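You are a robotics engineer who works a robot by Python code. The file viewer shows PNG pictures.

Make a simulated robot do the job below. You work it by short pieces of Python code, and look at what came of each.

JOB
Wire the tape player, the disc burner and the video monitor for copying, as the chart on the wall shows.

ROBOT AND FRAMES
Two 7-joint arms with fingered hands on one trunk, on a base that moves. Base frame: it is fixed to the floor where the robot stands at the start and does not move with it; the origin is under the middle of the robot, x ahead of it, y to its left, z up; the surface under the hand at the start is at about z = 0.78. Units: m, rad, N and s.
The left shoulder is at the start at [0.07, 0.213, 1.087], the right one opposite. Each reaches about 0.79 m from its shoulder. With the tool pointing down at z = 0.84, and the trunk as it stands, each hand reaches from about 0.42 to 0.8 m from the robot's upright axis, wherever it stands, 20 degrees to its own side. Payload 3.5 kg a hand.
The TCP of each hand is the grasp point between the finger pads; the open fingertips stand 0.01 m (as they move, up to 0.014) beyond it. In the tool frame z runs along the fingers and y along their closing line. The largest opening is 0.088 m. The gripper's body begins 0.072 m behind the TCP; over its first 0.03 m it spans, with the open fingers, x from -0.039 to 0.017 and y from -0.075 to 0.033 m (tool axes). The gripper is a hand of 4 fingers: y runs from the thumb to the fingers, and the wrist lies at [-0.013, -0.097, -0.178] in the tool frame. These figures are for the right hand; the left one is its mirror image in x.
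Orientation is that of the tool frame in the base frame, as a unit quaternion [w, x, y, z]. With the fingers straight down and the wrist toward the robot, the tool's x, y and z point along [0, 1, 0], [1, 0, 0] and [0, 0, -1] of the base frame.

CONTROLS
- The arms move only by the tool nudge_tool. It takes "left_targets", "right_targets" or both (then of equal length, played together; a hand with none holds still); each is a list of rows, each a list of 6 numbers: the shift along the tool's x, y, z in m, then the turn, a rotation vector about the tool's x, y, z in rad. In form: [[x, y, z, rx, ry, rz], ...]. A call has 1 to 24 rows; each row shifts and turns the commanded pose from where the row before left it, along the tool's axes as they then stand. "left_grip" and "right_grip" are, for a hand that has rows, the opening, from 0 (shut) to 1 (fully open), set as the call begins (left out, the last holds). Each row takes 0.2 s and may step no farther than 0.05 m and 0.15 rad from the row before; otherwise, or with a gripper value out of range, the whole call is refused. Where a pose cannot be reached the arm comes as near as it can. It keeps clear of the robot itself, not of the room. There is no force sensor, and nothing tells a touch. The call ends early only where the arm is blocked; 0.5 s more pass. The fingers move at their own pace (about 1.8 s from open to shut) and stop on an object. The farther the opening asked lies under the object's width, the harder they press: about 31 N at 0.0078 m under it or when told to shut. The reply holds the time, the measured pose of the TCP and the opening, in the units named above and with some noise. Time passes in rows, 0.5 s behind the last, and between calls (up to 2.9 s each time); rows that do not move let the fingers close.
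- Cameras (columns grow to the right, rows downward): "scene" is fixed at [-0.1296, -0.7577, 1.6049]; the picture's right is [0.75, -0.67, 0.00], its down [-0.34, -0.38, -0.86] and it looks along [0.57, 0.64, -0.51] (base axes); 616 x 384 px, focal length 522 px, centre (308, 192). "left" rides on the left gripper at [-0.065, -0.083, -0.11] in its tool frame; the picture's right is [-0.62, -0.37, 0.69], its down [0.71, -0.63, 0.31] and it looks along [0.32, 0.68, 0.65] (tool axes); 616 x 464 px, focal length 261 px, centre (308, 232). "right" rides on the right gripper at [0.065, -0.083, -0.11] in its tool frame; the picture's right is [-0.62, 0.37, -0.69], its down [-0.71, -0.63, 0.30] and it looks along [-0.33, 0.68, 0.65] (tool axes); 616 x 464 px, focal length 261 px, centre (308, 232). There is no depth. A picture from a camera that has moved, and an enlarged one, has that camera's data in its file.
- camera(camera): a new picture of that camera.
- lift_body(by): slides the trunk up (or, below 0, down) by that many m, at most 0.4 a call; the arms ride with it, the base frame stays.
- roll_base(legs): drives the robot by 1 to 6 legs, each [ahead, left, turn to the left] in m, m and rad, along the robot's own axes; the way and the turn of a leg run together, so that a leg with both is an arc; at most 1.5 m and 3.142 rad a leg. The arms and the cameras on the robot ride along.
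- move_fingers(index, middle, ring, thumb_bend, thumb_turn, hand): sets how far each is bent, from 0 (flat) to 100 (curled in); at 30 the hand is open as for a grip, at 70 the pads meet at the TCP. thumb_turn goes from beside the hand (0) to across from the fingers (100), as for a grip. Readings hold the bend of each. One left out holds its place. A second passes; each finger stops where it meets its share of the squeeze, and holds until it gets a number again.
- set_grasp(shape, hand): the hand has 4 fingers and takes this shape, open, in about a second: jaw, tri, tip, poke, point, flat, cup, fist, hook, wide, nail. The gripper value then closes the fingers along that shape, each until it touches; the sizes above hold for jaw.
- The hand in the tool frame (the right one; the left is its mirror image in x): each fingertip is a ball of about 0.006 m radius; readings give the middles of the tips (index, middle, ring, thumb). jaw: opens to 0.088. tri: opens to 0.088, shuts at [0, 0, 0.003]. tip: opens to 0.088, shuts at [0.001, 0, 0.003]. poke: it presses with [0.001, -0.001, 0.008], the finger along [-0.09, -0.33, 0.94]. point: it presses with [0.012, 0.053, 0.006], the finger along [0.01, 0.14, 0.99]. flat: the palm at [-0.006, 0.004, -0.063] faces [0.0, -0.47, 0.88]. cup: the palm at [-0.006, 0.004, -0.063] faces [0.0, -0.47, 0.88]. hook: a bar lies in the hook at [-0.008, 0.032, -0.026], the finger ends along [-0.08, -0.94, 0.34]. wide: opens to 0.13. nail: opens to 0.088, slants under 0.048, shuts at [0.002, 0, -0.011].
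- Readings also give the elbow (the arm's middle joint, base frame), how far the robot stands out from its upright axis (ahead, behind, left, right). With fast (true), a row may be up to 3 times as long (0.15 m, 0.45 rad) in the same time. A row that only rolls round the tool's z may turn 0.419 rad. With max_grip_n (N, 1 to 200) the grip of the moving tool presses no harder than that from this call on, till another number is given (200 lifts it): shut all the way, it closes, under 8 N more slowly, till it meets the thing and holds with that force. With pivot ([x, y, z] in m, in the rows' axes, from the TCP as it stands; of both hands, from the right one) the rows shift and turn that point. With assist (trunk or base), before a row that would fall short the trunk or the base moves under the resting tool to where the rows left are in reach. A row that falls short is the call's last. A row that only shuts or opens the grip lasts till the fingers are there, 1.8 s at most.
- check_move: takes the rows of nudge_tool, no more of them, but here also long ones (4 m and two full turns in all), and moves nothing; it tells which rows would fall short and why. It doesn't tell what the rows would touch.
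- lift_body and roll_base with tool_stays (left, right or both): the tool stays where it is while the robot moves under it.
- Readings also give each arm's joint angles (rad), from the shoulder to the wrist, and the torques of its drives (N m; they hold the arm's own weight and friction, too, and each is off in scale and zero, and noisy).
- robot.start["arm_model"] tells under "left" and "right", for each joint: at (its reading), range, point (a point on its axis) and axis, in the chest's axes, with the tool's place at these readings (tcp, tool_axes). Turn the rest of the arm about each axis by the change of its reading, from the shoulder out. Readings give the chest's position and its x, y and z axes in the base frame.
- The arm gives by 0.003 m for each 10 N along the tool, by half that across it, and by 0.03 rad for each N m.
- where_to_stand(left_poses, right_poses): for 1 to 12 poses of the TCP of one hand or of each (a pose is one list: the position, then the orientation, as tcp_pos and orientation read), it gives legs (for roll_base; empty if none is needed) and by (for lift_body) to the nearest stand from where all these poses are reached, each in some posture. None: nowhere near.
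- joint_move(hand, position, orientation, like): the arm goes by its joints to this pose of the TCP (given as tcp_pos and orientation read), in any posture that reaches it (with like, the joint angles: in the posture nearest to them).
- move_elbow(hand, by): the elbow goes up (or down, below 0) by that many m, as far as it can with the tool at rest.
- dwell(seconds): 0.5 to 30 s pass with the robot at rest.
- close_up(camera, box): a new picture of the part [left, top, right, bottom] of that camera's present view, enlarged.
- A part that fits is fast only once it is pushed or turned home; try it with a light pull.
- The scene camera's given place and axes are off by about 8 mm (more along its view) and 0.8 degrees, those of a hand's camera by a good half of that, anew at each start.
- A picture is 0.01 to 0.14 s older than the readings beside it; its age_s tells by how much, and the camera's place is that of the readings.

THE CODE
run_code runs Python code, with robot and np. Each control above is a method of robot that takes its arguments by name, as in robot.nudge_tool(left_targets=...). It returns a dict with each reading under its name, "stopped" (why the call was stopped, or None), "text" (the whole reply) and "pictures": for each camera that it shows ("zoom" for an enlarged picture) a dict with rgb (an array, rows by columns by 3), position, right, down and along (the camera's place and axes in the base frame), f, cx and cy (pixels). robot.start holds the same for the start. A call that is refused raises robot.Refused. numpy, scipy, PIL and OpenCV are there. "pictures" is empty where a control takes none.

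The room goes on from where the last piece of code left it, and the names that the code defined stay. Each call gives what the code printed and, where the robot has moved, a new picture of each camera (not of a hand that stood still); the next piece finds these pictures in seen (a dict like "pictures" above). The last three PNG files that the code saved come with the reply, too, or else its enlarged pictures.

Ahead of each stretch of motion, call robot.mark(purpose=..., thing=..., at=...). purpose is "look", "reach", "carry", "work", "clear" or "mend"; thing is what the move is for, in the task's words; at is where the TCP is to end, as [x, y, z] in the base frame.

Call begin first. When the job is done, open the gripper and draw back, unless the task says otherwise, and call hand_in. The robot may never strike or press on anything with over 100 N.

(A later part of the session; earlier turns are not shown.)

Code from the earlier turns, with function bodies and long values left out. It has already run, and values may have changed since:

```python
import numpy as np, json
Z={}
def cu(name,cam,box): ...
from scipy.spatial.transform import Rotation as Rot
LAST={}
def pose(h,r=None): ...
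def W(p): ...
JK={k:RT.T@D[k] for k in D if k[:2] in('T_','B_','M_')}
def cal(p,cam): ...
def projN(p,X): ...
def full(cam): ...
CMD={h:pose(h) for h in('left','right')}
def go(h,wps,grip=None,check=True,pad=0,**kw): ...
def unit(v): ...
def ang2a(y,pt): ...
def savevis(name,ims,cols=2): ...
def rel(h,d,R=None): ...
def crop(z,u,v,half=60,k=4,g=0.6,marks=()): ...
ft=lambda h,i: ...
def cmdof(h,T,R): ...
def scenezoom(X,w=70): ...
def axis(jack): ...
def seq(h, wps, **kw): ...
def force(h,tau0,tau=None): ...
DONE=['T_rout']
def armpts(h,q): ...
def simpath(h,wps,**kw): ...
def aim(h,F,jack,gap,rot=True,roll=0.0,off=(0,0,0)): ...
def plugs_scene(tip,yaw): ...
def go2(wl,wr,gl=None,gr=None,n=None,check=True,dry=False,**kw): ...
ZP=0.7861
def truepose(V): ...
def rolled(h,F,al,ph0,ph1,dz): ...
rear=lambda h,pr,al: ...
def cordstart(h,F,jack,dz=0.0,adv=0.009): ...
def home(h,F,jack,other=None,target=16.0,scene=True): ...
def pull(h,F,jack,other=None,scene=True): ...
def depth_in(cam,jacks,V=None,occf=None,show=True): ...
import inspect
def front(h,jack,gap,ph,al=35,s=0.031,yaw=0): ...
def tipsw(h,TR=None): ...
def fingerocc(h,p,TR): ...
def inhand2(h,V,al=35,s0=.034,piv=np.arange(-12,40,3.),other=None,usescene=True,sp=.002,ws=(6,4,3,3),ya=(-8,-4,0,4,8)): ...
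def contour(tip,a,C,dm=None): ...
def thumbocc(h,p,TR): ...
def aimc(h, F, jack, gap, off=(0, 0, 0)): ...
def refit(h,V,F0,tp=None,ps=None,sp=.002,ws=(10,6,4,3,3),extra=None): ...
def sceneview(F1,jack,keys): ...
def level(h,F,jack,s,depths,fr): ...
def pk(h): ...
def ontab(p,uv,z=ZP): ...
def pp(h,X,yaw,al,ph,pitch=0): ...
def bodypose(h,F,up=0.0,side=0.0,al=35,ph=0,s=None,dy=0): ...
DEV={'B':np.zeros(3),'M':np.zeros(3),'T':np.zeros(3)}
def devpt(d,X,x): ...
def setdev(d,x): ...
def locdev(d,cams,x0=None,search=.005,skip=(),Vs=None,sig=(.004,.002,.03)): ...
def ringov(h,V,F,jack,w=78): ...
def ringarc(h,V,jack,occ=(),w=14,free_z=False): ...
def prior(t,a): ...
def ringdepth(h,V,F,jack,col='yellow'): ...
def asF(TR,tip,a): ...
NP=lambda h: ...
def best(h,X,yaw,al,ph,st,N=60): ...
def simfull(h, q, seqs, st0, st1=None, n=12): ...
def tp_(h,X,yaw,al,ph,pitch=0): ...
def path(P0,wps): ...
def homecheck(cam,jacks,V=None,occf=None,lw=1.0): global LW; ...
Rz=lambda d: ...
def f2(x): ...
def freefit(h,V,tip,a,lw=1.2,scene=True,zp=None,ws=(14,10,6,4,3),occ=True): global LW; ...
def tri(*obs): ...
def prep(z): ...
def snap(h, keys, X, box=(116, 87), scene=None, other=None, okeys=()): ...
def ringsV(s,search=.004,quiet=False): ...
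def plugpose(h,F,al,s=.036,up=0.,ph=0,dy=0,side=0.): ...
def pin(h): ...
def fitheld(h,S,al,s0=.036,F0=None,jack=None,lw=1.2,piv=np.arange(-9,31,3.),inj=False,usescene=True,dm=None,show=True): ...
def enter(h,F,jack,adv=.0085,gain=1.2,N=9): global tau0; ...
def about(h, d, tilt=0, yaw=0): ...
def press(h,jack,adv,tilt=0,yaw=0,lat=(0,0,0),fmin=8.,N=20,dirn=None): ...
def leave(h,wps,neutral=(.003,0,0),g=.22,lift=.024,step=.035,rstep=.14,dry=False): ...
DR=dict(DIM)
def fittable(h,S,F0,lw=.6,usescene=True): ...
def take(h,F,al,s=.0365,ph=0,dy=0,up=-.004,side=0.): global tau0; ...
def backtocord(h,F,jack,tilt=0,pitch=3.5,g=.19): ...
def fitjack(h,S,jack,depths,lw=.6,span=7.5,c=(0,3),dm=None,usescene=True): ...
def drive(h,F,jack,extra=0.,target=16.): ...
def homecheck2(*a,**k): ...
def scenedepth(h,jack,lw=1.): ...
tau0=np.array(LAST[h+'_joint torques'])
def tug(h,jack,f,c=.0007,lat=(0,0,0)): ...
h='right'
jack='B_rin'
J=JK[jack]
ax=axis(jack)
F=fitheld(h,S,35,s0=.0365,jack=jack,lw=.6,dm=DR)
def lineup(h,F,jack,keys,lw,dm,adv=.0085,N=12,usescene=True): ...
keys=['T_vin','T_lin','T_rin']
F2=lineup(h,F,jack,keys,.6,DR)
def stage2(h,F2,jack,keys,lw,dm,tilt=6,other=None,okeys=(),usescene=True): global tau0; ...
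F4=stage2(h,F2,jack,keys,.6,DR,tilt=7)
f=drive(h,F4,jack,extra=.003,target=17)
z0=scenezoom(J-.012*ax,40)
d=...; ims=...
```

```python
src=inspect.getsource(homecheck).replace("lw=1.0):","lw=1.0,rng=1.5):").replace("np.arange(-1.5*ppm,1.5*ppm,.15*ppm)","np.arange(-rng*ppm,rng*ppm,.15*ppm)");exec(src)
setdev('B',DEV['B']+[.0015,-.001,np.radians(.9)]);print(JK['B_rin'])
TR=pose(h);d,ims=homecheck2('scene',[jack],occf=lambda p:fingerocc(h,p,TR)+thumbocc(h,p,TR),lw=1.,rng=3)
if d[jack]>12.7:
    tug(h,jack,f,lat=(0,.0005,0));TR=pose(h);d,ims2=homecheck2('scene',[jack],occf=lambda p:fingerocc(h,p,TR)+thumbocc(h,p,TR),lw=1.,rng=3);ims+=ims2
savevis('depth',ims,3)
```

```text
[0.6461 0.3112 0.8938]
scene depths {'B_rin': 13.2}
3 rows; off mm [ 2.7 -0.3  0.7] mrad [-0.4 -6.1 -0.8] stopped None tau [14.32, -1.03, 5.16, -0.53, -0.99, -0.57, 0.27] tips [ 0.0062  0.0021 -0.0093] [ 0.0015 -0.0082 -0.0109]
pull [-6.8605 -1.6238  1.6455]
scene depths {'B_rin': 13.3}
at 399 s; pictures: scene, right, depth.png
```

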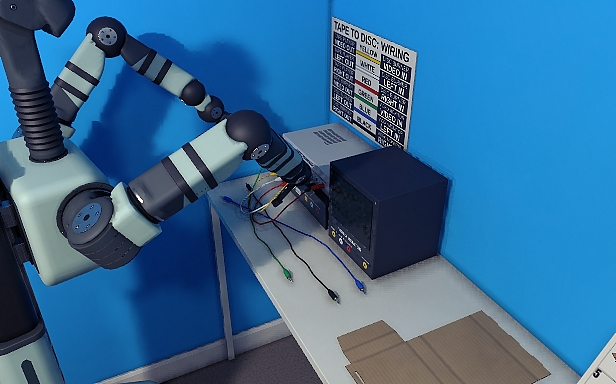

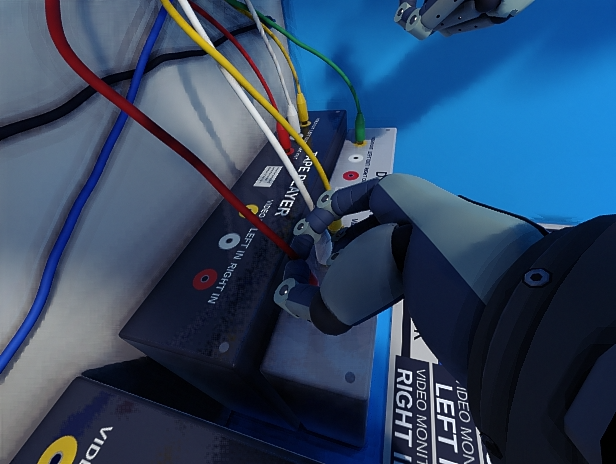

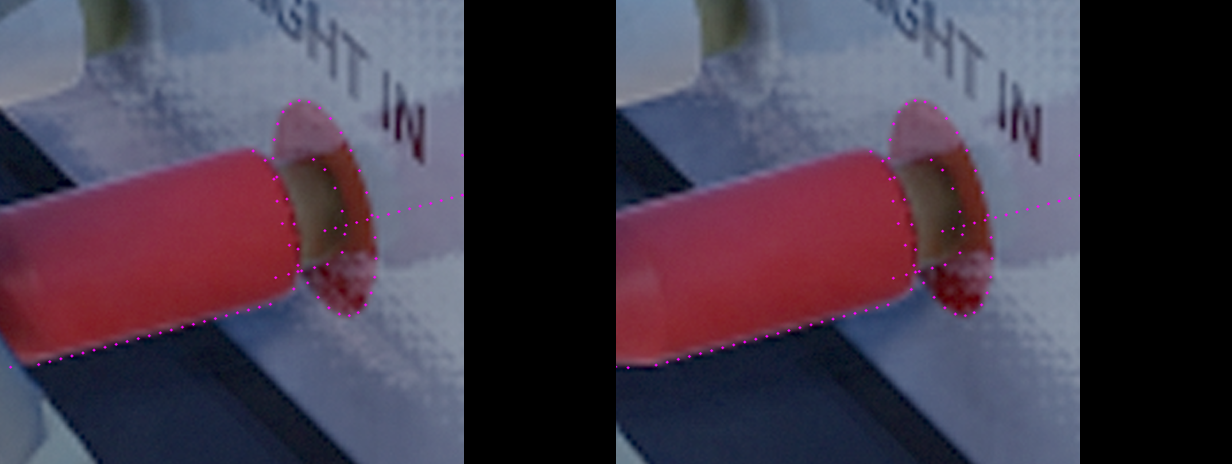

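```python
DONE.append('B_rin')
LW=.6;FG=plugs_scene((.452,.092,ZP),-93)
h='right'
T,R=bodypose(h,FG,up=.015,al=35,s=.0365,ph=-1)
wps=[pp(h,[.555,.255,.91],-22,35,-5),pp(h,[.475,.155,.85],-72,35,-1),cmdof(h,T,R)]
res=simpath(h,wps,step=.035,rstep=.14)
robot.mark(purpose='reach',thing="green cable's right plug",at=[float(x) for x in W(T)])
r=leave(h,wps,neutral=(.004,0,0),g=.2,lift=.018)
if r:
    S=snap(h,['T_rin','M_vin','M_lin','M_rin','M_vout'],FG['tip']-.03*FG['a'],scene=FG['tip']-.03*FG['a'])
    FG=fittable(h,S,FG)
    cu('s','scene',[205,150,385,262]);P=full('left');savevis('g',[Z['s']['rgb'],(255*(P['rgb']/255.)**.6).astype('u1')])
```

```text
scene plug [0.4553 0.1021 0.7861] -92.8 0.69
max t {'elb': np.float64(0.166), 'j5': np.float64(0.269), 'wr': np.float64(0.227), 'j7': np.float64(0.234), 'cam': np.float64(0.251), 'tcp': np.float64(0.298)} min cam z 0.844 err 0.0 q end [ 2.03 -0.18  0.53  1.91  1.22  0.14  0.42]
every row is in reach
15 rows [[-0.9  0.6  0.6]
 [-4.2 -5.2  0.5]] None [2.028, -0.194, 0.517, 1.916, 1.215, 0.148, 0.429]
right rings {'M_vin': ([-0.7, -1.2], True), 'M_lin': ([-0.8, -1.3], True), 'M_rin': ([-1.0, -1.3], True)}
plug [0.4553 0.1028 0.7865] yaw -92.6 inl 0.66 true-cmd [ 0.   0.6 -0.3]
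at 403 s; pictures: scene, right, fit.png, g.png
```

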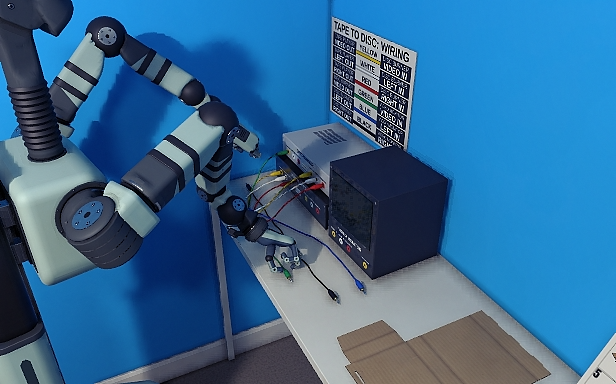

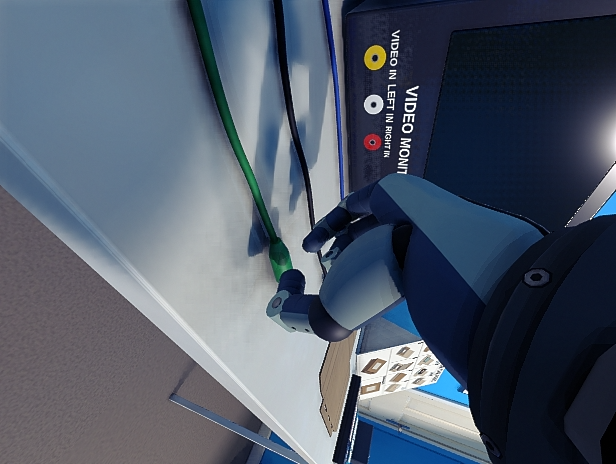

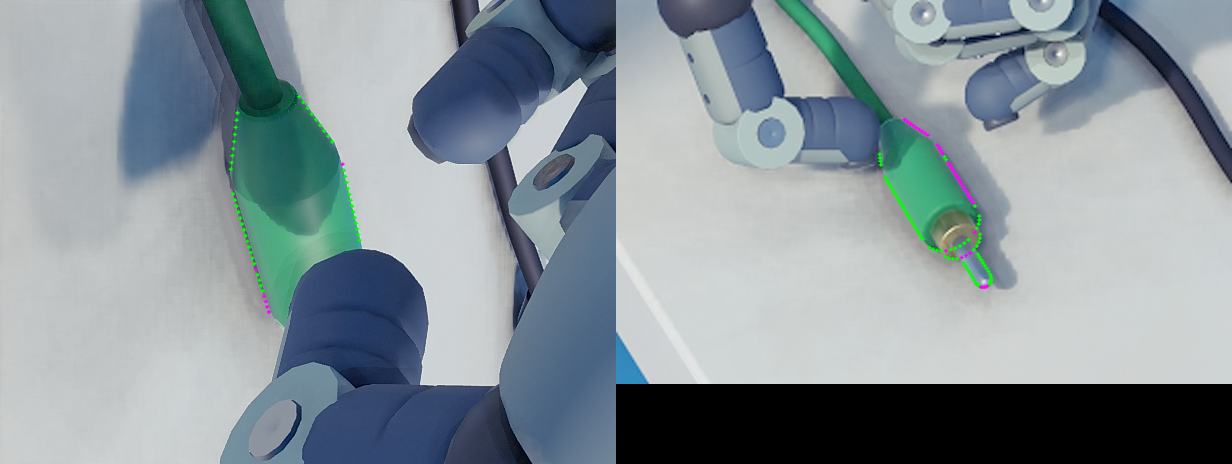

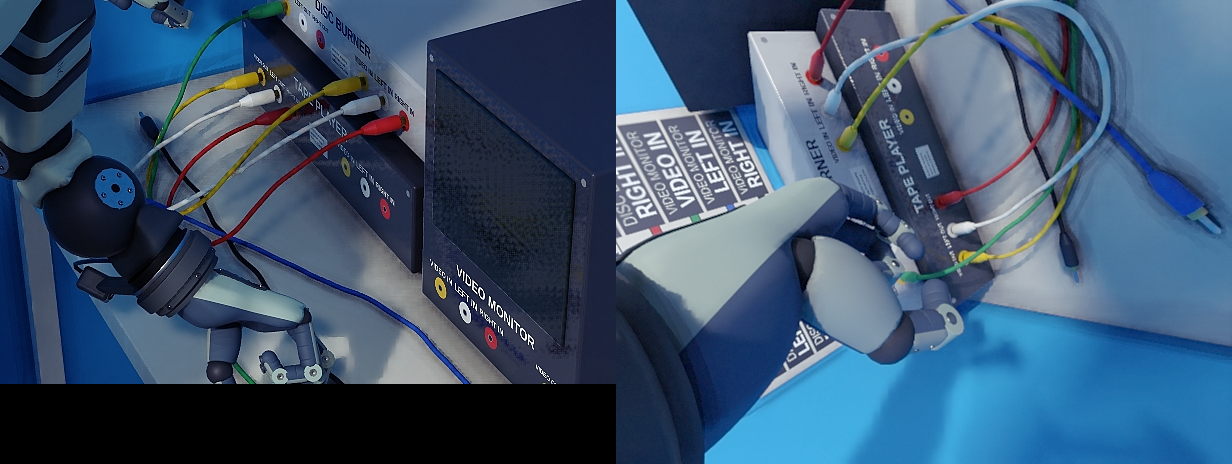

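```python
h='right'
take(h,FG,35,ph=-1,up=-.0035)
assert .008<LAST[h+'_finger_gap']<.0135
jack='M_vin';J=JK[jack];ax=axis(jack);yj=np.degrees(np.arctan2(ax[1],ax[0]));al,ph=33,3
wps=[rel(h,[0,.001,.024]),pp(h,[.48,.158,.82],-64,35,0,2),pp(h,[.53,.188,.818],-24,34,2,0),pp(h,J-.048*ax,yj,al,ph)]
res=simpath(h,wps,step=.03,rstep=.14)
robot.mark(purpose='carry',thing="green cable's right plug to the monitor's VIDEO IN",at=[float(x) for x in W(wps[-1][0])])
r=go(h,wps,step=.03,rstep=.14,max_grip_n=4);assert r is not None
keys=['M_lin','M_rin','T_rin','T_lin']
S=snap(h,keys,J-.044*ax,scene=J-.012*ax)
F=fitheld(h,S,35,s0=.0365,jack=jack,lw=.6,dm=DR);print(ft(h,0),ft(h,3),LAST[h+'_joint angles'])
```

```text
descend [ -1.1   0.1 -17.7]
3 rows; off mm [-1.  -0.4  4. ] mrad [ -2.5 -12.5  -1.4] stopped None | []
[[0.472, 0.1374, 0.7872], [0.4421, 0.1388, 0.7883]] [-0.6186  0.8049 -7.5337]
5 rows; off mm [ 1.6 -0.4  4.1] mrad [ -1.2 -11.9  -4.5] stopped None tau [8.88, 0.86, 3.73, 0.61, -0.86, -0.41, 0.13] tips [ 0.0027  0.0097 -0.0119] [ 0.0018 -0.0117 -0.0132]
[[0.4691, 0.1387, 0.7869], [0.4477, 0.1398, 0.788]] [-4.5161  2.0632 -6.0173] 0.0114
max t {'elb': np.float64(0.165), 'j5': np.float64(0.268), 'wr': np.float64(0.227), 'j7': np.float64(0.2), 'cam': np.float64(0.251), 'tcp': np.float64(0.201)} min cam z 0.844 err 0.0 q end [ 2.05  0.3   0.13  1.61 -0.39  0.03 -1.78]
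every row is in reach
14 rows; off mm [-0.7  1.1  1.3] mrad [ 2.2 -3.2 -1.2] stopped None | []
right rings {'M_lin': ([0.3, -0.2], True), 'M_rin': ([0.1, -0.2], True)}
own  jack-tip [10.2 -1.9  2.1] yaw,pitch [0.1 1.1] alpha 32.0 s 37.4 off [-0.  -0.9  2.5] inl 0.96 50
both jack-tip [11.4 -0.9  1.8] yaw,pitch [0.3 0.3] alpha 32.8 s 36.2 off [-0.   0.2  1.7] inl 0.66 93
[ 0.0027  0.0089 -0.0111] [ 0.0025 -0.0114 -0.012 ] [2.068, 0.286, 0.117, 1.632, -0.405, 0.052, -1.78]
at 410 s; pictures: scene, right, g.png, fit.png
```

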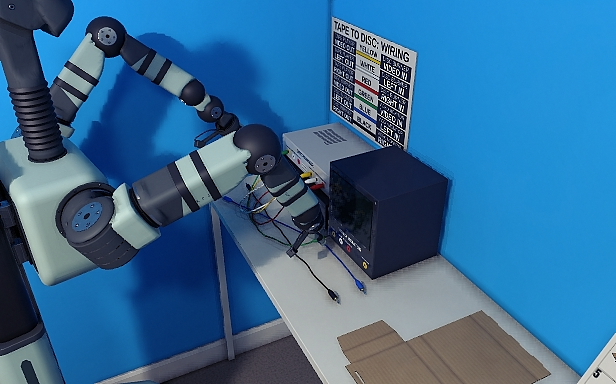

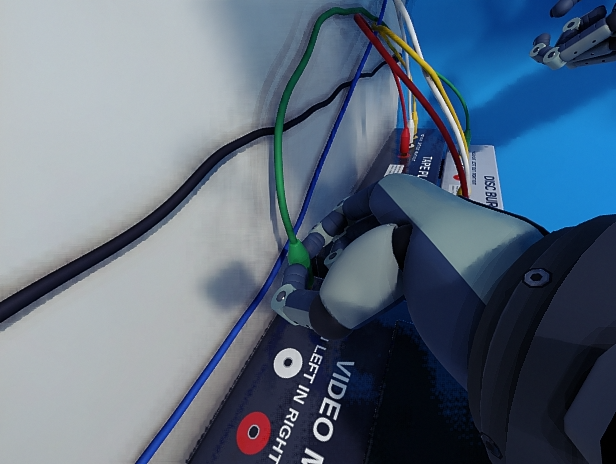

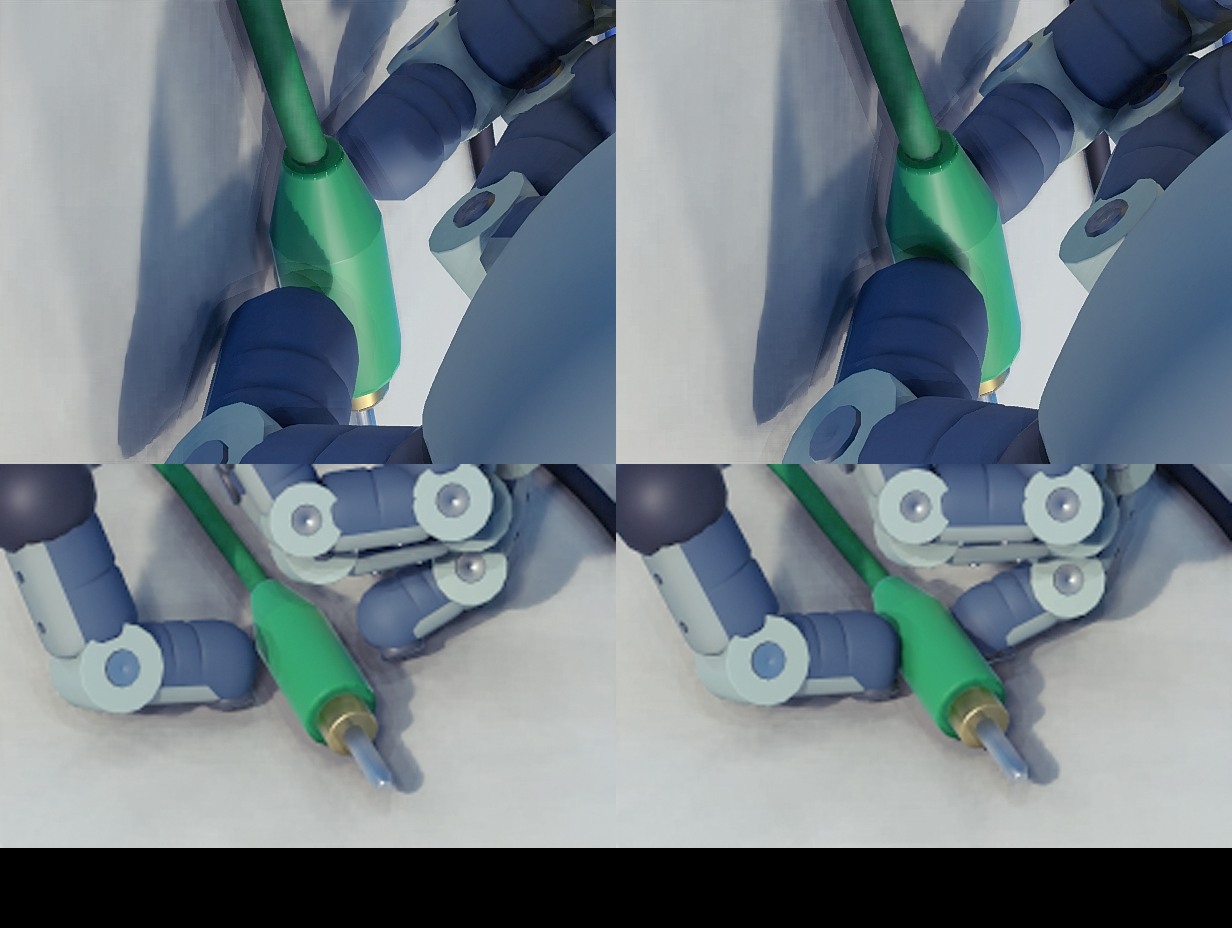

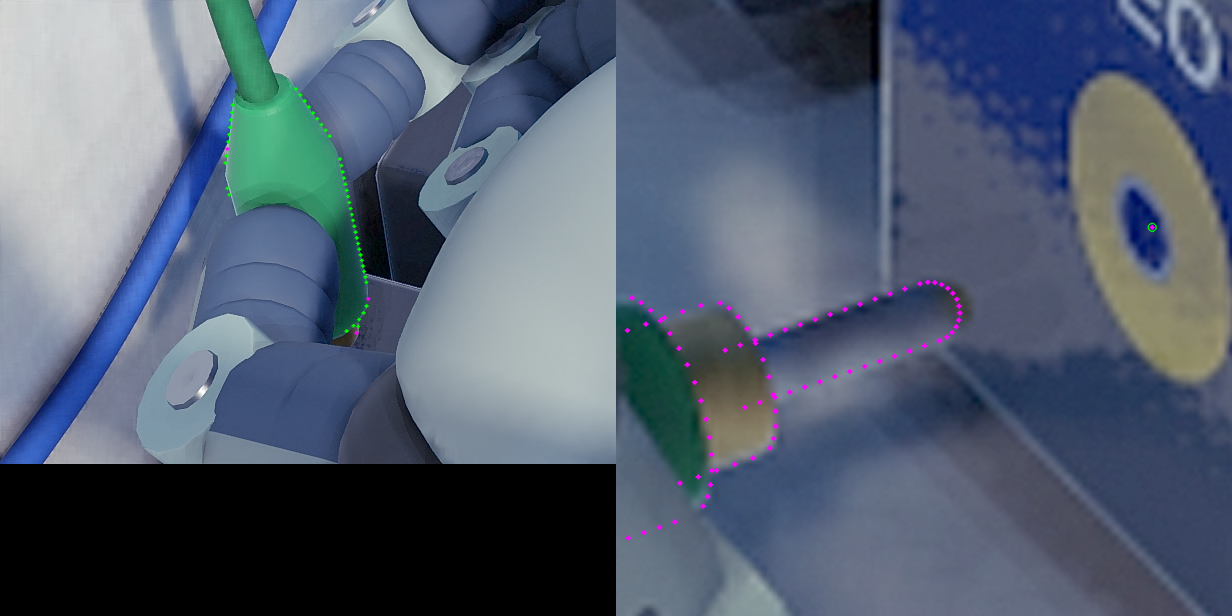

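```python
exec(inspect.getsource(lineup).replace("F1['inl']>.7","F1['inl']>.6"))
keys=['M_lin','M_rin']
robot.mark(purpose='work',thing="green cable's right plug into the monitor's VIDEO IN",at=[float(x) for x in W(CMD[h][0]+[.016,0,0])])
F2=lineup(h,F,jack,keys,.6,DR)
```

```text
3 rows; off mm [0.3 1.2 0.6] mrad [ 2.4 -8.8  4.5] stopped None | []
right rings {'M_lin': ([0.2, -0.1], True), 'M_rin': ([-0.2, -0.1], True)}
own  jack-tip [ 1.5 -0.5  0.7] yaw,pitch [0.1 0.3] alpha 32.8 s 37.2 off [ 0.  -0.5  2.1] inl 0.98 50
both jack-tip [2.6 0.2 0.4] yaw,pitch [ 0.7 -0.3] alpha 33.4 s 36.1 off [-0.   0.5  1.4] inl 0.84 88
5 rows; off mm [-2.5  0.9 -0.4] mrad [-0.1 -3.  -4.4] stopped None tau [15.93, -1.33, 3.21, -5.03, -0.62, 1.21, -0.01] tips [ 0.0036  0.0076 -0.0106] [ 0.0032 -0.0116 -0.0118]
force [5.2613 0.3574 0.1845] 0.0075
right rings {'M_lin': ([-0.3, -0.8], True), 'M_rin': ([-0.5, -0.8], True)}
own  jack-tip [-3.5  2.4 -1.3] yaw,pitch [-4.2  4.3] alpha 28.6 s 33.4 off [-0.2 -0.9  2. ] inl 0.63 49
both jack-tip [-2.   0.7 -1.4] yaw,pitch [-3.   6.4] alpha 26.4 s 31.9 off [-0.4 -1.9  2.9] inl 0.73 63
at 412 s; pictures: scene, right, fit.png
```

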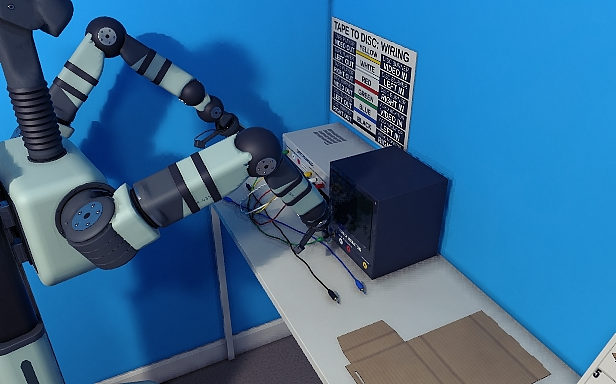

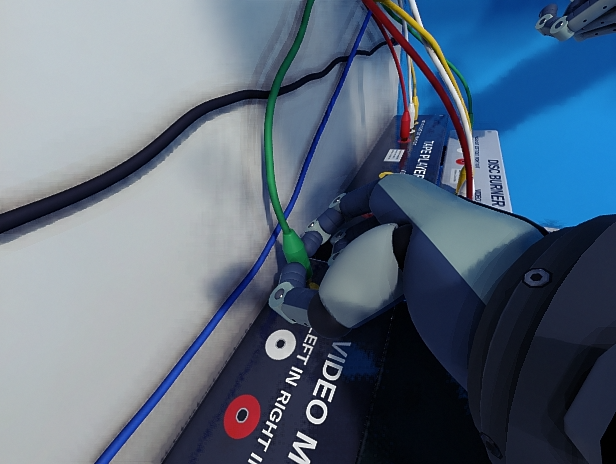

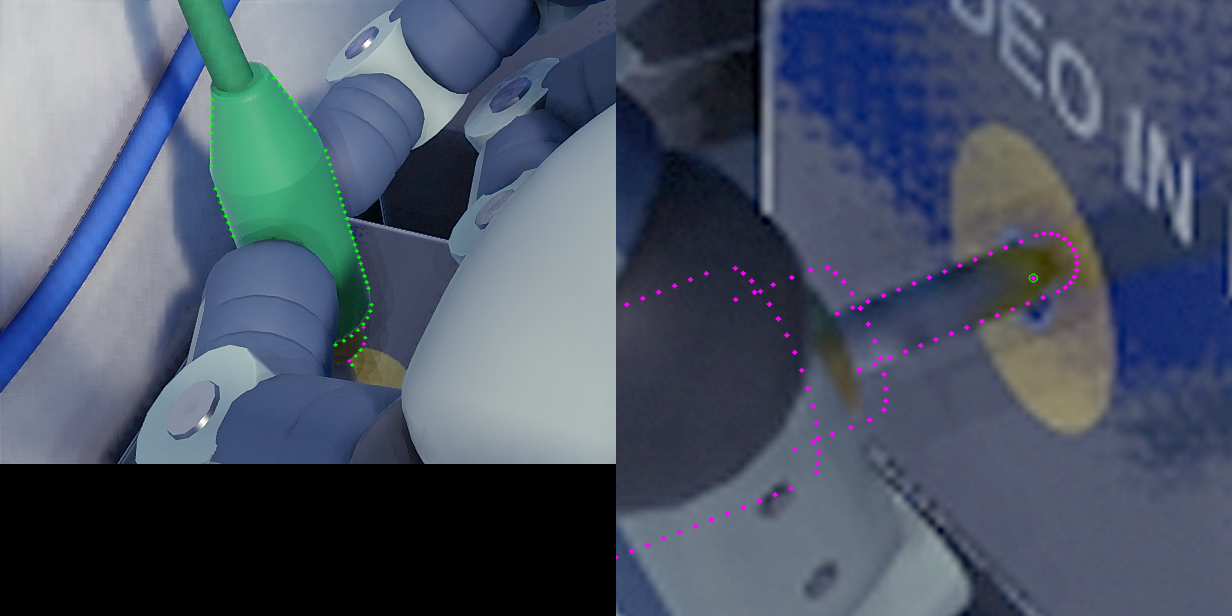

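```python
S=snap(h,keys,J-.03*ax,scene=J-.006*ax);zz=scenezoom(J-.004*ax,24)
Fx=fitheld(h,S,28,s0=.032,piv=np.arange(-6,7,2.),jack=jack,lw=.6,dm=DR)
ps=cal(zz,'scene');u,v=projN(ps,J)
Pl=full('left');pl=cal(Pl,'left');print(projN(pl,J))
savevis('g',[crop(zz,u-20,v,116,2,g=.8),crop(zz,u-20,v,116,2,g=.45),(255*(S['own']['z']['rgb']/255.)**.45).astype('u1')],3)
```

```text
right rings {'M_lin': ([-0.3, -0.8], True), 'M_rin': ([-0.5, -0.8], True)}
own  jack-tip [-1.3  0.  -0.8] yaw,pitch [-1.   4.8] alpha 27.9 s 31.2 off [-0.2 -1.5  2.6] inl 0.93 67
both jack-tip [-0.1  0.3 -0.9] yaw,pitch [0.5 3.4] alpha 29.2 s 30.1 off [-0.1 -0.5  1.7] inl 0.81 70
[237.5163 -42.7603]
at 412 s; pictures: fit.png, g.png
```

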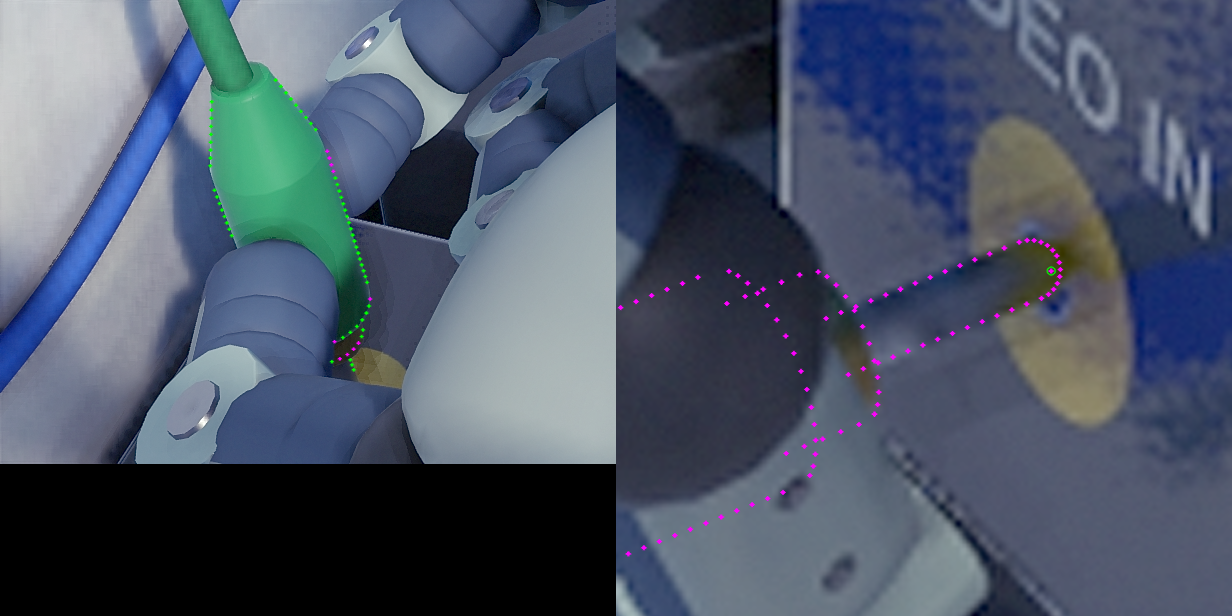

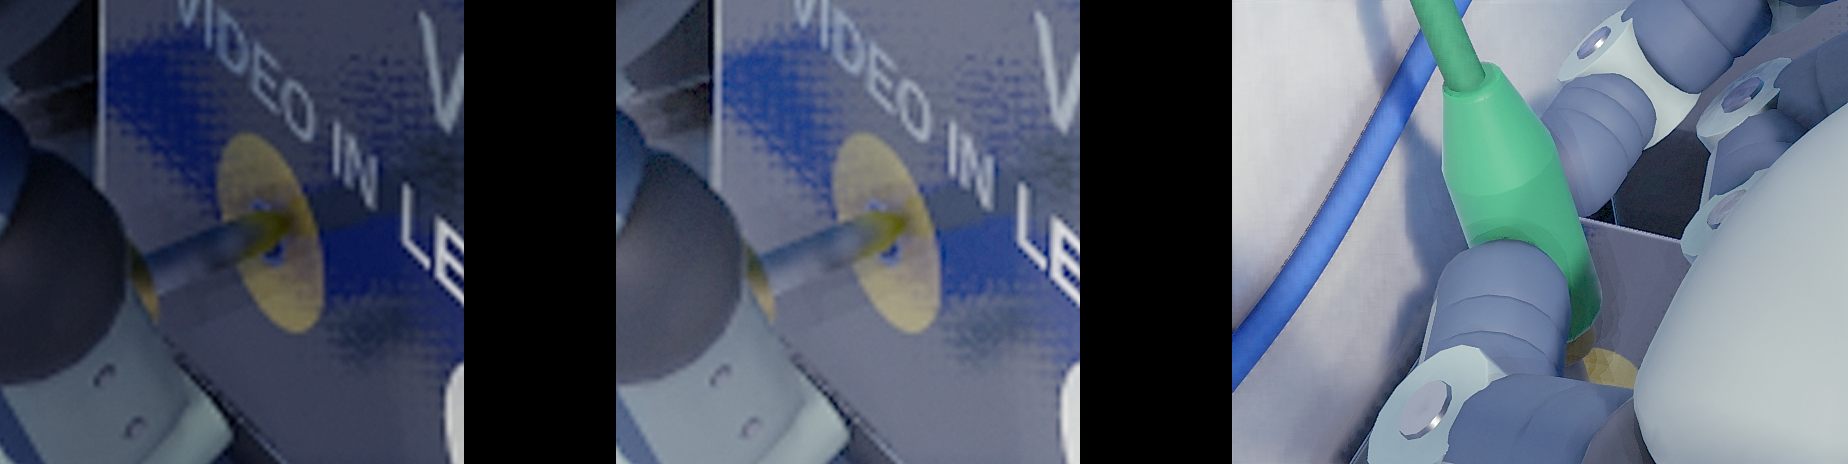

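```python
robot.mark(purpose='mend',thing="green cable's right plug, which missed the hole",at=[float(x) for x in W(CMD[h][0]-ax*.007)])
seq(h,[rel(h,-ax*.007*k) for k in(.5,1)],max_grip_n=6)
S=snap(h,keys,J-.032*ax,scene=J-.006*ax);zz=scenezoom(J-.004*ax,24)
F1=fitheld(h,S,28,s0=.031,piv=np.arange(-6,7,2.),jack=jack,lw=.6,dm=DR)
ps=cal(zz,'scene');u,v=projN(ps,J)
savevis('g',[crop(zz,u-20,v,116,2,g=.7,marks=[(u,v,1)]),(255*(S['own']['z']['rgb']/255.)**.45).astype('u1')],3)
```

```text
2 rows; off mm [-0.7  1.8  0.7] mrad [-0.6 -3.6 -2.7] stopped None tau [14.85, -1.73, 2.94, -2.89, -0.62, 0.43, 0.07] tips [ 0.003   0.009  -0.0101] [ 0.0017 -0.0121 -0.0116]
right rings {'M_lin': ([-0.1, 0.5], True), 'M_rin': ([-0.2, 0.5], True)}
own  jack-tip [ 2.  -0.3 -4.7] yaw,pitch [-0.9 12.1] alpha 20.7 s 32.0 off [-0.7 -0.9  3.6] inl 0.85 73
both jack-tip [ 2.7  0.  -4.8] yaw,pitch [-0.3 11.3] alpha 21.5 s 31.4 off [-0.6 -0.3  2.9] inl 0.69 94
at 413 s; pictures: scene, right, fit.png, g.png
```

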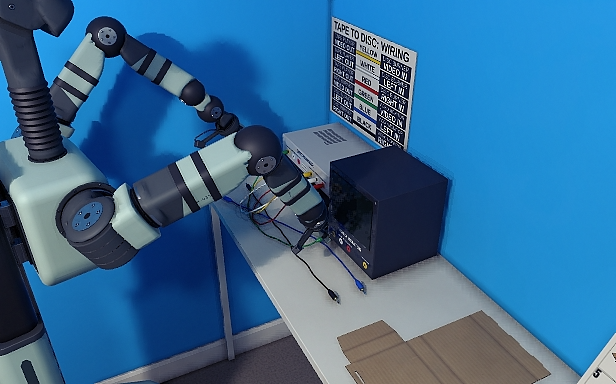

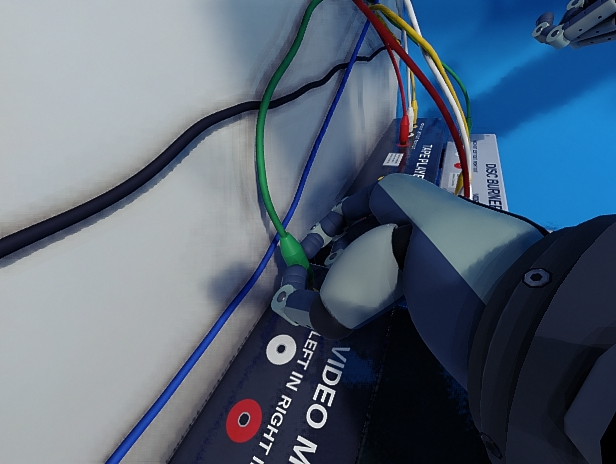

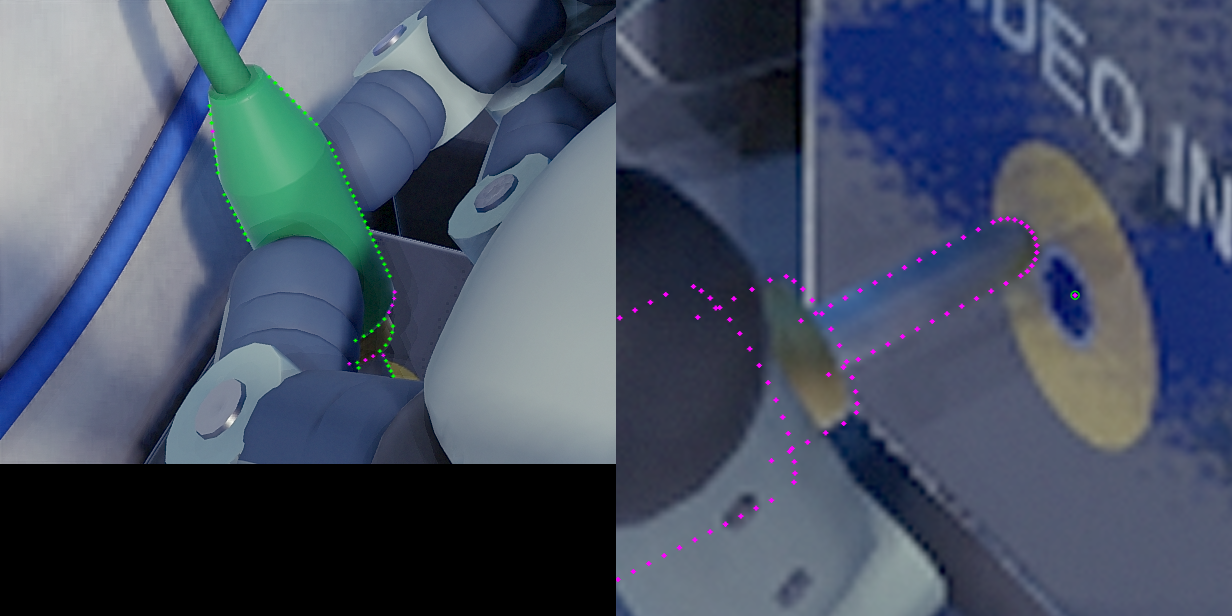

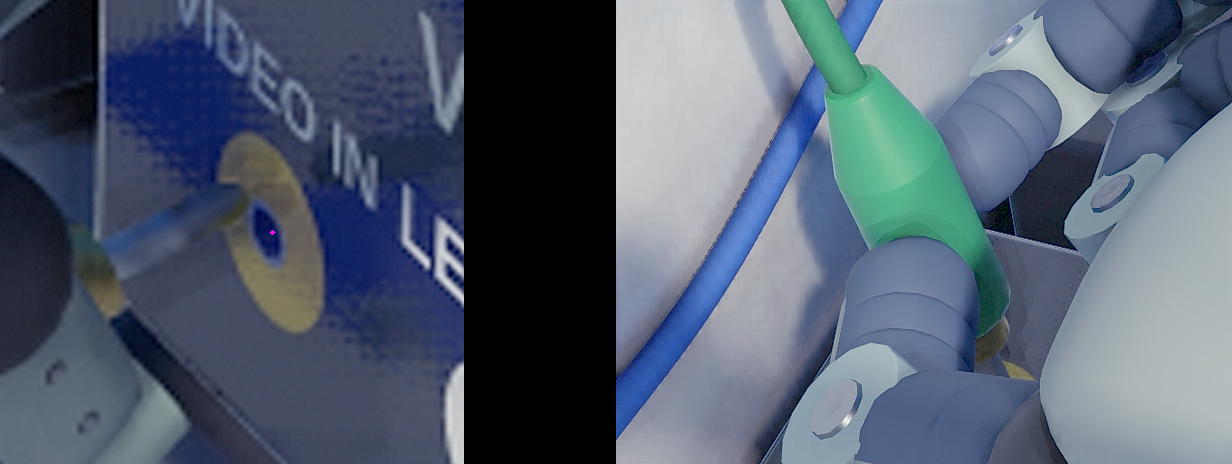

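```python
def aim2(h,F,jack,gap,pitch=0.,off=(0,0,0)):
    ax=axis(jack);at=ang2a(np.arctan2(ax[1],ax[0]),np.radians(pitch));c=np.cross(F['a'],at);Q=Rot.from_rotvec(c/max(np.linalg.norm(c),1e-9)*np.arcsin(np.linalg.norm(c))).as_matrix()
    T,R=F['TR'];Tn=JK[jack]-(gap+.0016)*ax+Q@(T-(F['tip']-.0016*F['a']))+np.array(off)
    return CMD[h][0]+(Tn-T),Q@CMD[h][1]
Fm=dict(F1);Fm['tip']=.5*(F1['tip']+F1['own']['tip']);Fm['a']=unit(F1['a']+F1['own']['a'])
w=aim2(h,Fm,jack,.0024,pitch=4,off=(0,0,-.0005));print(w[0]-CMD[h][0])
go(h,[w],n=2,check=False)
S=snap(h,keys,J-.032*ax,scene=J-.006*ax);zz=scenezoom(J-.004*ax,24)
F1=fitheld(h,S,21,s0=.0315,piv=np.arange(-6,7,2.),jack=jack,lw=.6,dm=DR)
ps=cal(zz,'scene');u,v=projN(ps,J)
savevis('g',[crop(zz,u-20,v,116,2,g=.7,marks=[(u,v,1)]),(255*(S['own']['z']['rgb']/255.)**.45).astype('u1')],3)
```

```text
[-0.0013 -0.0005 -0.0018]
2 rows; off mm [-1.   2.6  0. ] mrad [ 3.9 -5.6  1. ] stopped None | []
right rings {'M_lin': ([-0.7, -1.3], True), 'M_rin': ([-1.2, -1.2], True)}
own  jack-tip [3.1 0.3 0.3] yaw,pitch [-0.2  5.1] alpha 20.0 s 31.1 off [-0.2 -1.2  2.9] inl 0.92 72
both jack-tip [3.3 0.3 0.3] yaw,pitch [0.1 4.7] alpha 20.4 s 30.9 off [-0.2 -1.   2.7] inl 0.83 69
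at 414 s; pictures: scene, right, fit.png, g.png
```

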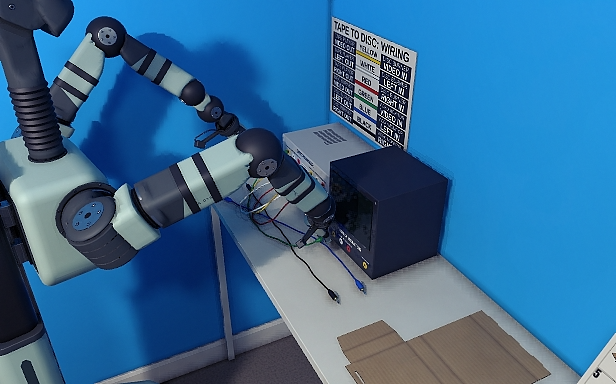

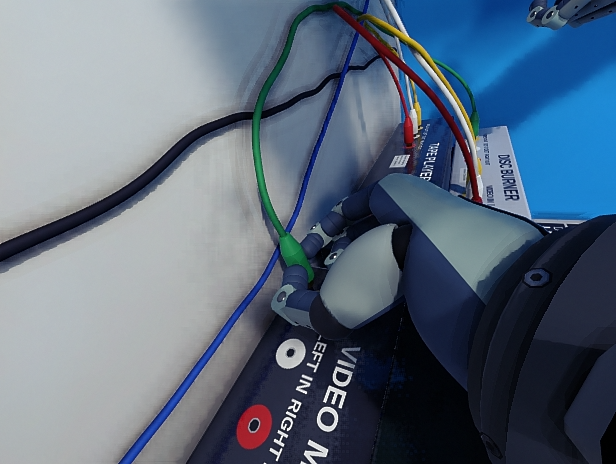

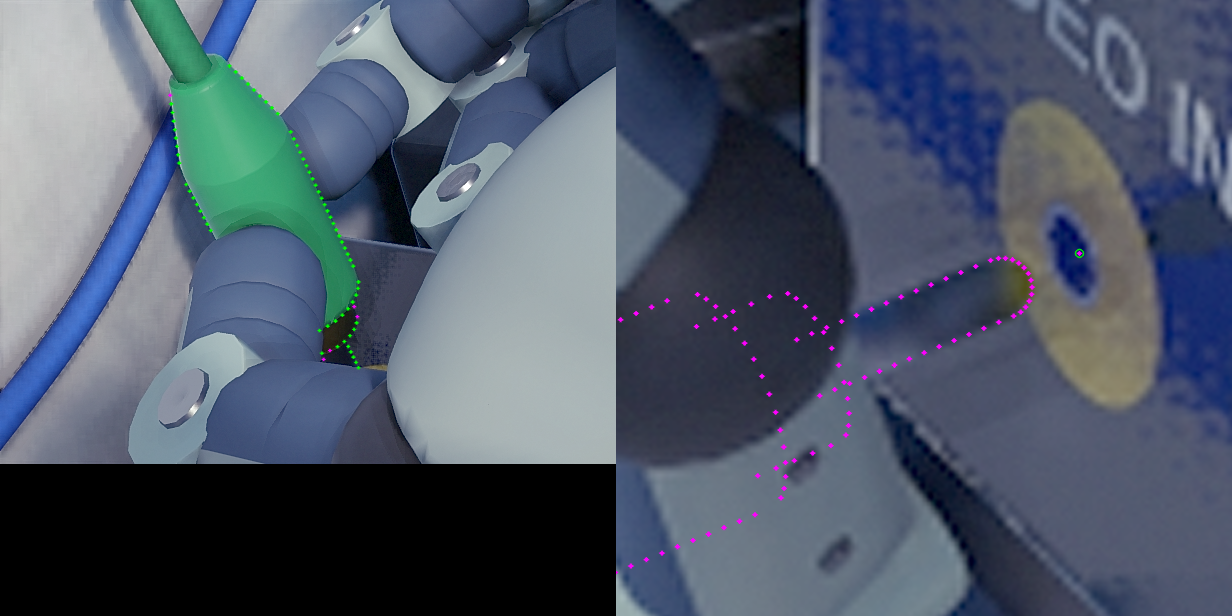

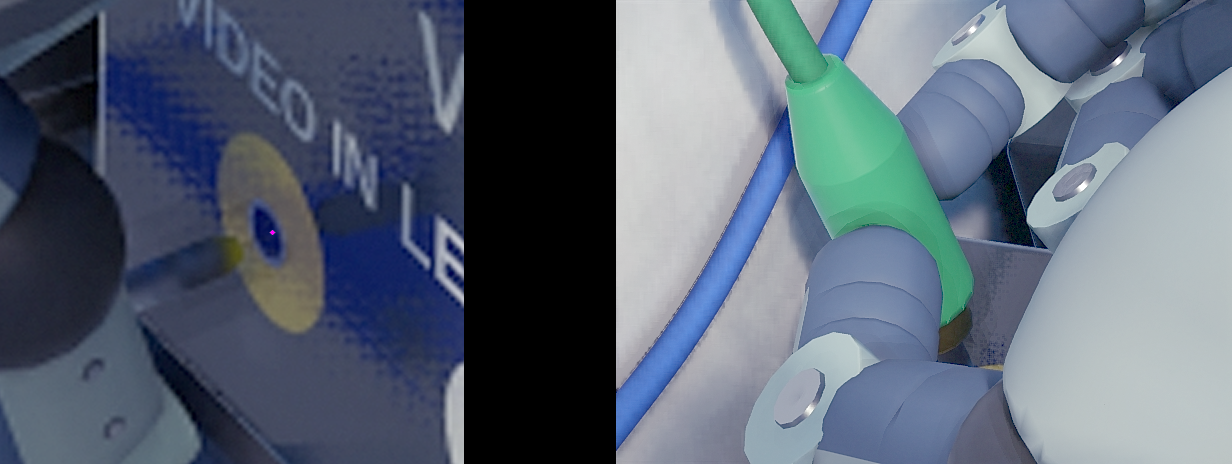

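```python
tau0=np.array(LAST[h+'_joint torques'])
seq(h,[rel(h,ax*d+np.array([0,.0004,.0002])) for d in(.002,.0045)]);print(force(h,tau0)[0])
S=snap(h,keys,J-.03*ax,scene=J-.006*ax);zz=scenezoom(J-.004*ax,24)
F2=fitheld(h,S,21,F0=F1,jack=jack,lw=.6,dm=DR)
ps=cal(zz,'scene');u,v=projN(ps,J)
savevis('g',[crop(zz,u-20,v,116,2,g=.7,marks=[(u,v,1)]),(255*(S['own']['z']['rgb']/255.)**.45).astype('u1')],3)
```

```text
2 rows; off mm [-1.9  1.5  0.6] mrad [ 3.9 -5.6  1. ] stopped None tau [15.3, -1.66, 3.02, -3.52, -0.61, 0.51, 0.04] tips [ 0.0025  0.0074 -0.0092] [ 0.0018 -0.0115 -0.0106]
[ 1.2751  0.6751 -0.5505]
right rings {'M_lin': ([0.3, -0.6], True), 'M_rin': ([0.0, -0.5], True)}
own  jack-tip [-0.6  0.3 -1.6] yaw,pitch [-0.5  6.1] alpha 19.0 s 30.7 off [-0.2 -1.   2.5] inl 0.96 70
both jack-tip [-0.3  0.4 -1.7] yaw,pitch [0.  5.6] alpha 19.5 s 30.5 off [-0.2 -0.7  2.2] inl 0.72 54
at 415 s; pictures: scene, right, fit.png, g.png
```

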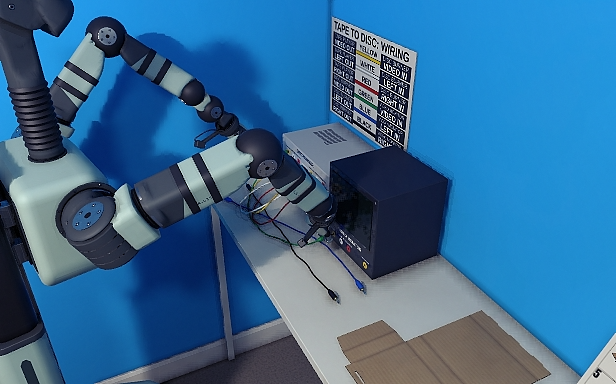

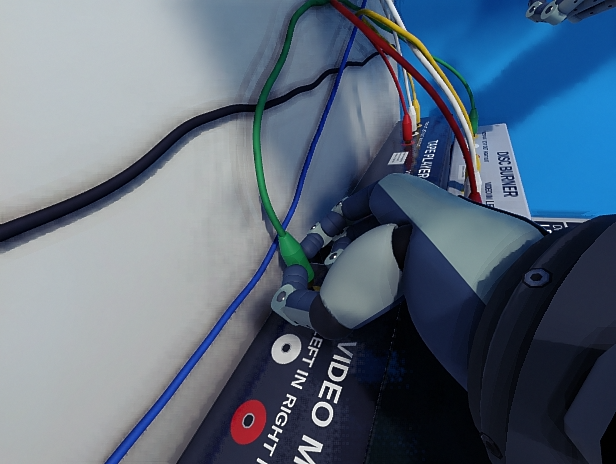

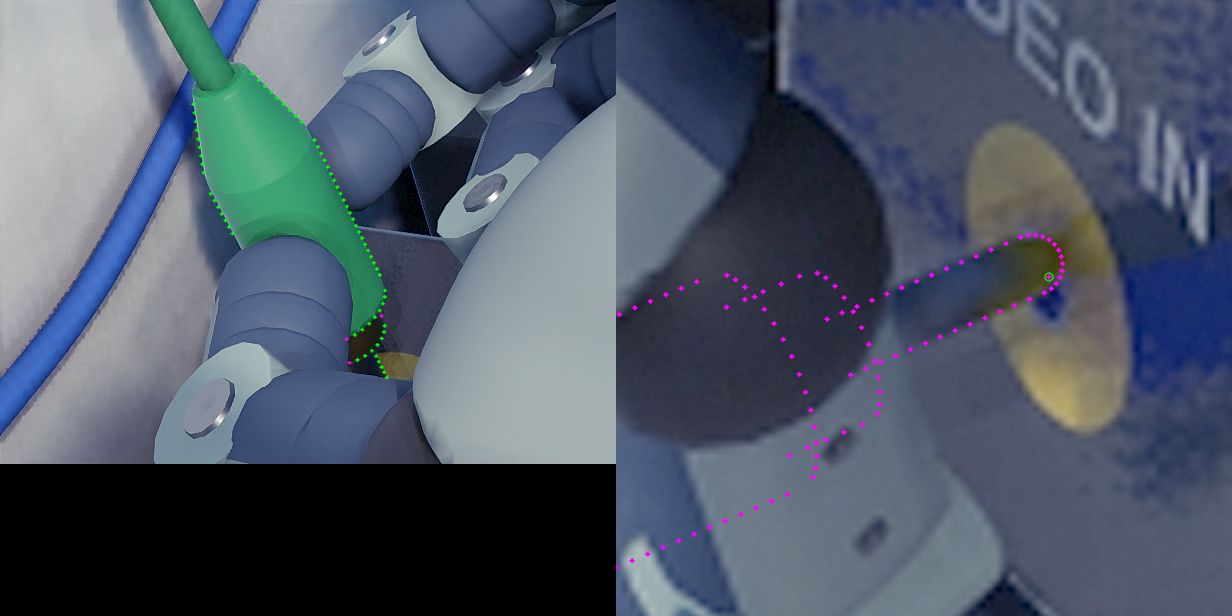

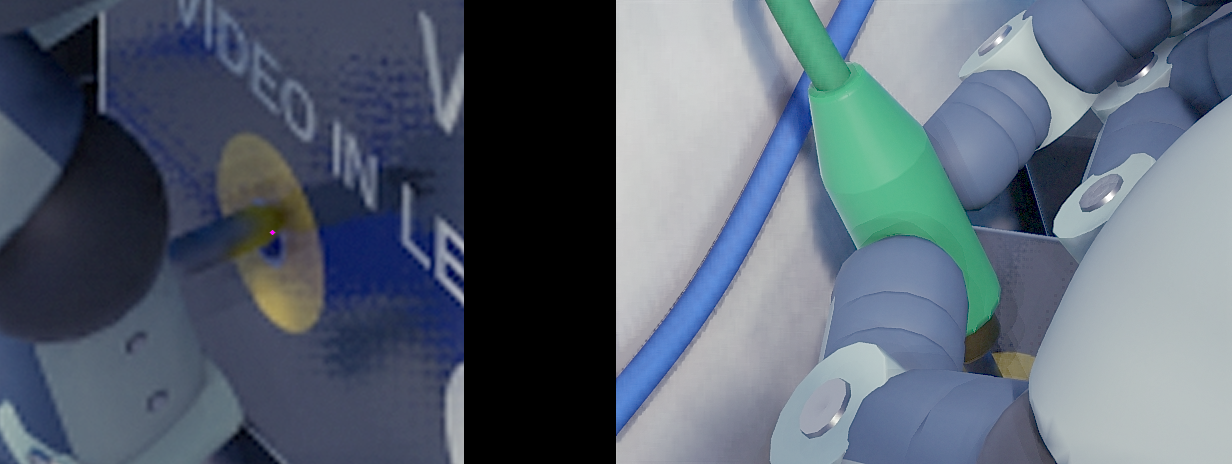

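```python
seq(h,[rel(h,ax*d+np.array([0,.0002,z])) for d,z in((-.001,-.0012),(-.0005,-.0022),(.0015,-.0023))]);print(force(h,tau0)[0])
S=snap(h,keys,J-.03*ax,scene=J-.006*ax);zz=scenezoom(J-.004*ax,24)
F2=fitheld(h,S,21,F0=F2,jack=jack,lw=.6,dm=DR)
```

```text
3 rows; off mm [-0.6  1.6  0.2] mrad [ 3.9 -5.6  1. ] stopped None tau [15.4, -1.05, 2.73, -3.52, -0.45, 0.4, 0.07] tips [ 0.0025  0.0074 -0.0092] [ 0.0004 -0.0112 -0.011 ]
[ 0.3057 -0.7605  0.5975]
right rings {'M_lin': ([0.3, -0.8], True), 'M_rin': ([-0.1, -0.8], True)}
own  jack-tip [-2.7 -1.1  0.9] yaw,pitch [1.9 7.1] alpha 18.0 s 30.2 off [-0.3 -0.6  2.9] inl 0.89 76
both jack-tip [-2.1 -0.9  0.8] yaw,pitch [2.6 6.2] alpha 18.9 s 29.6 off [-0.2 -0.1  2.3] inl 0.79 47
at 416 s; pictures: scene, right, fit.png
```

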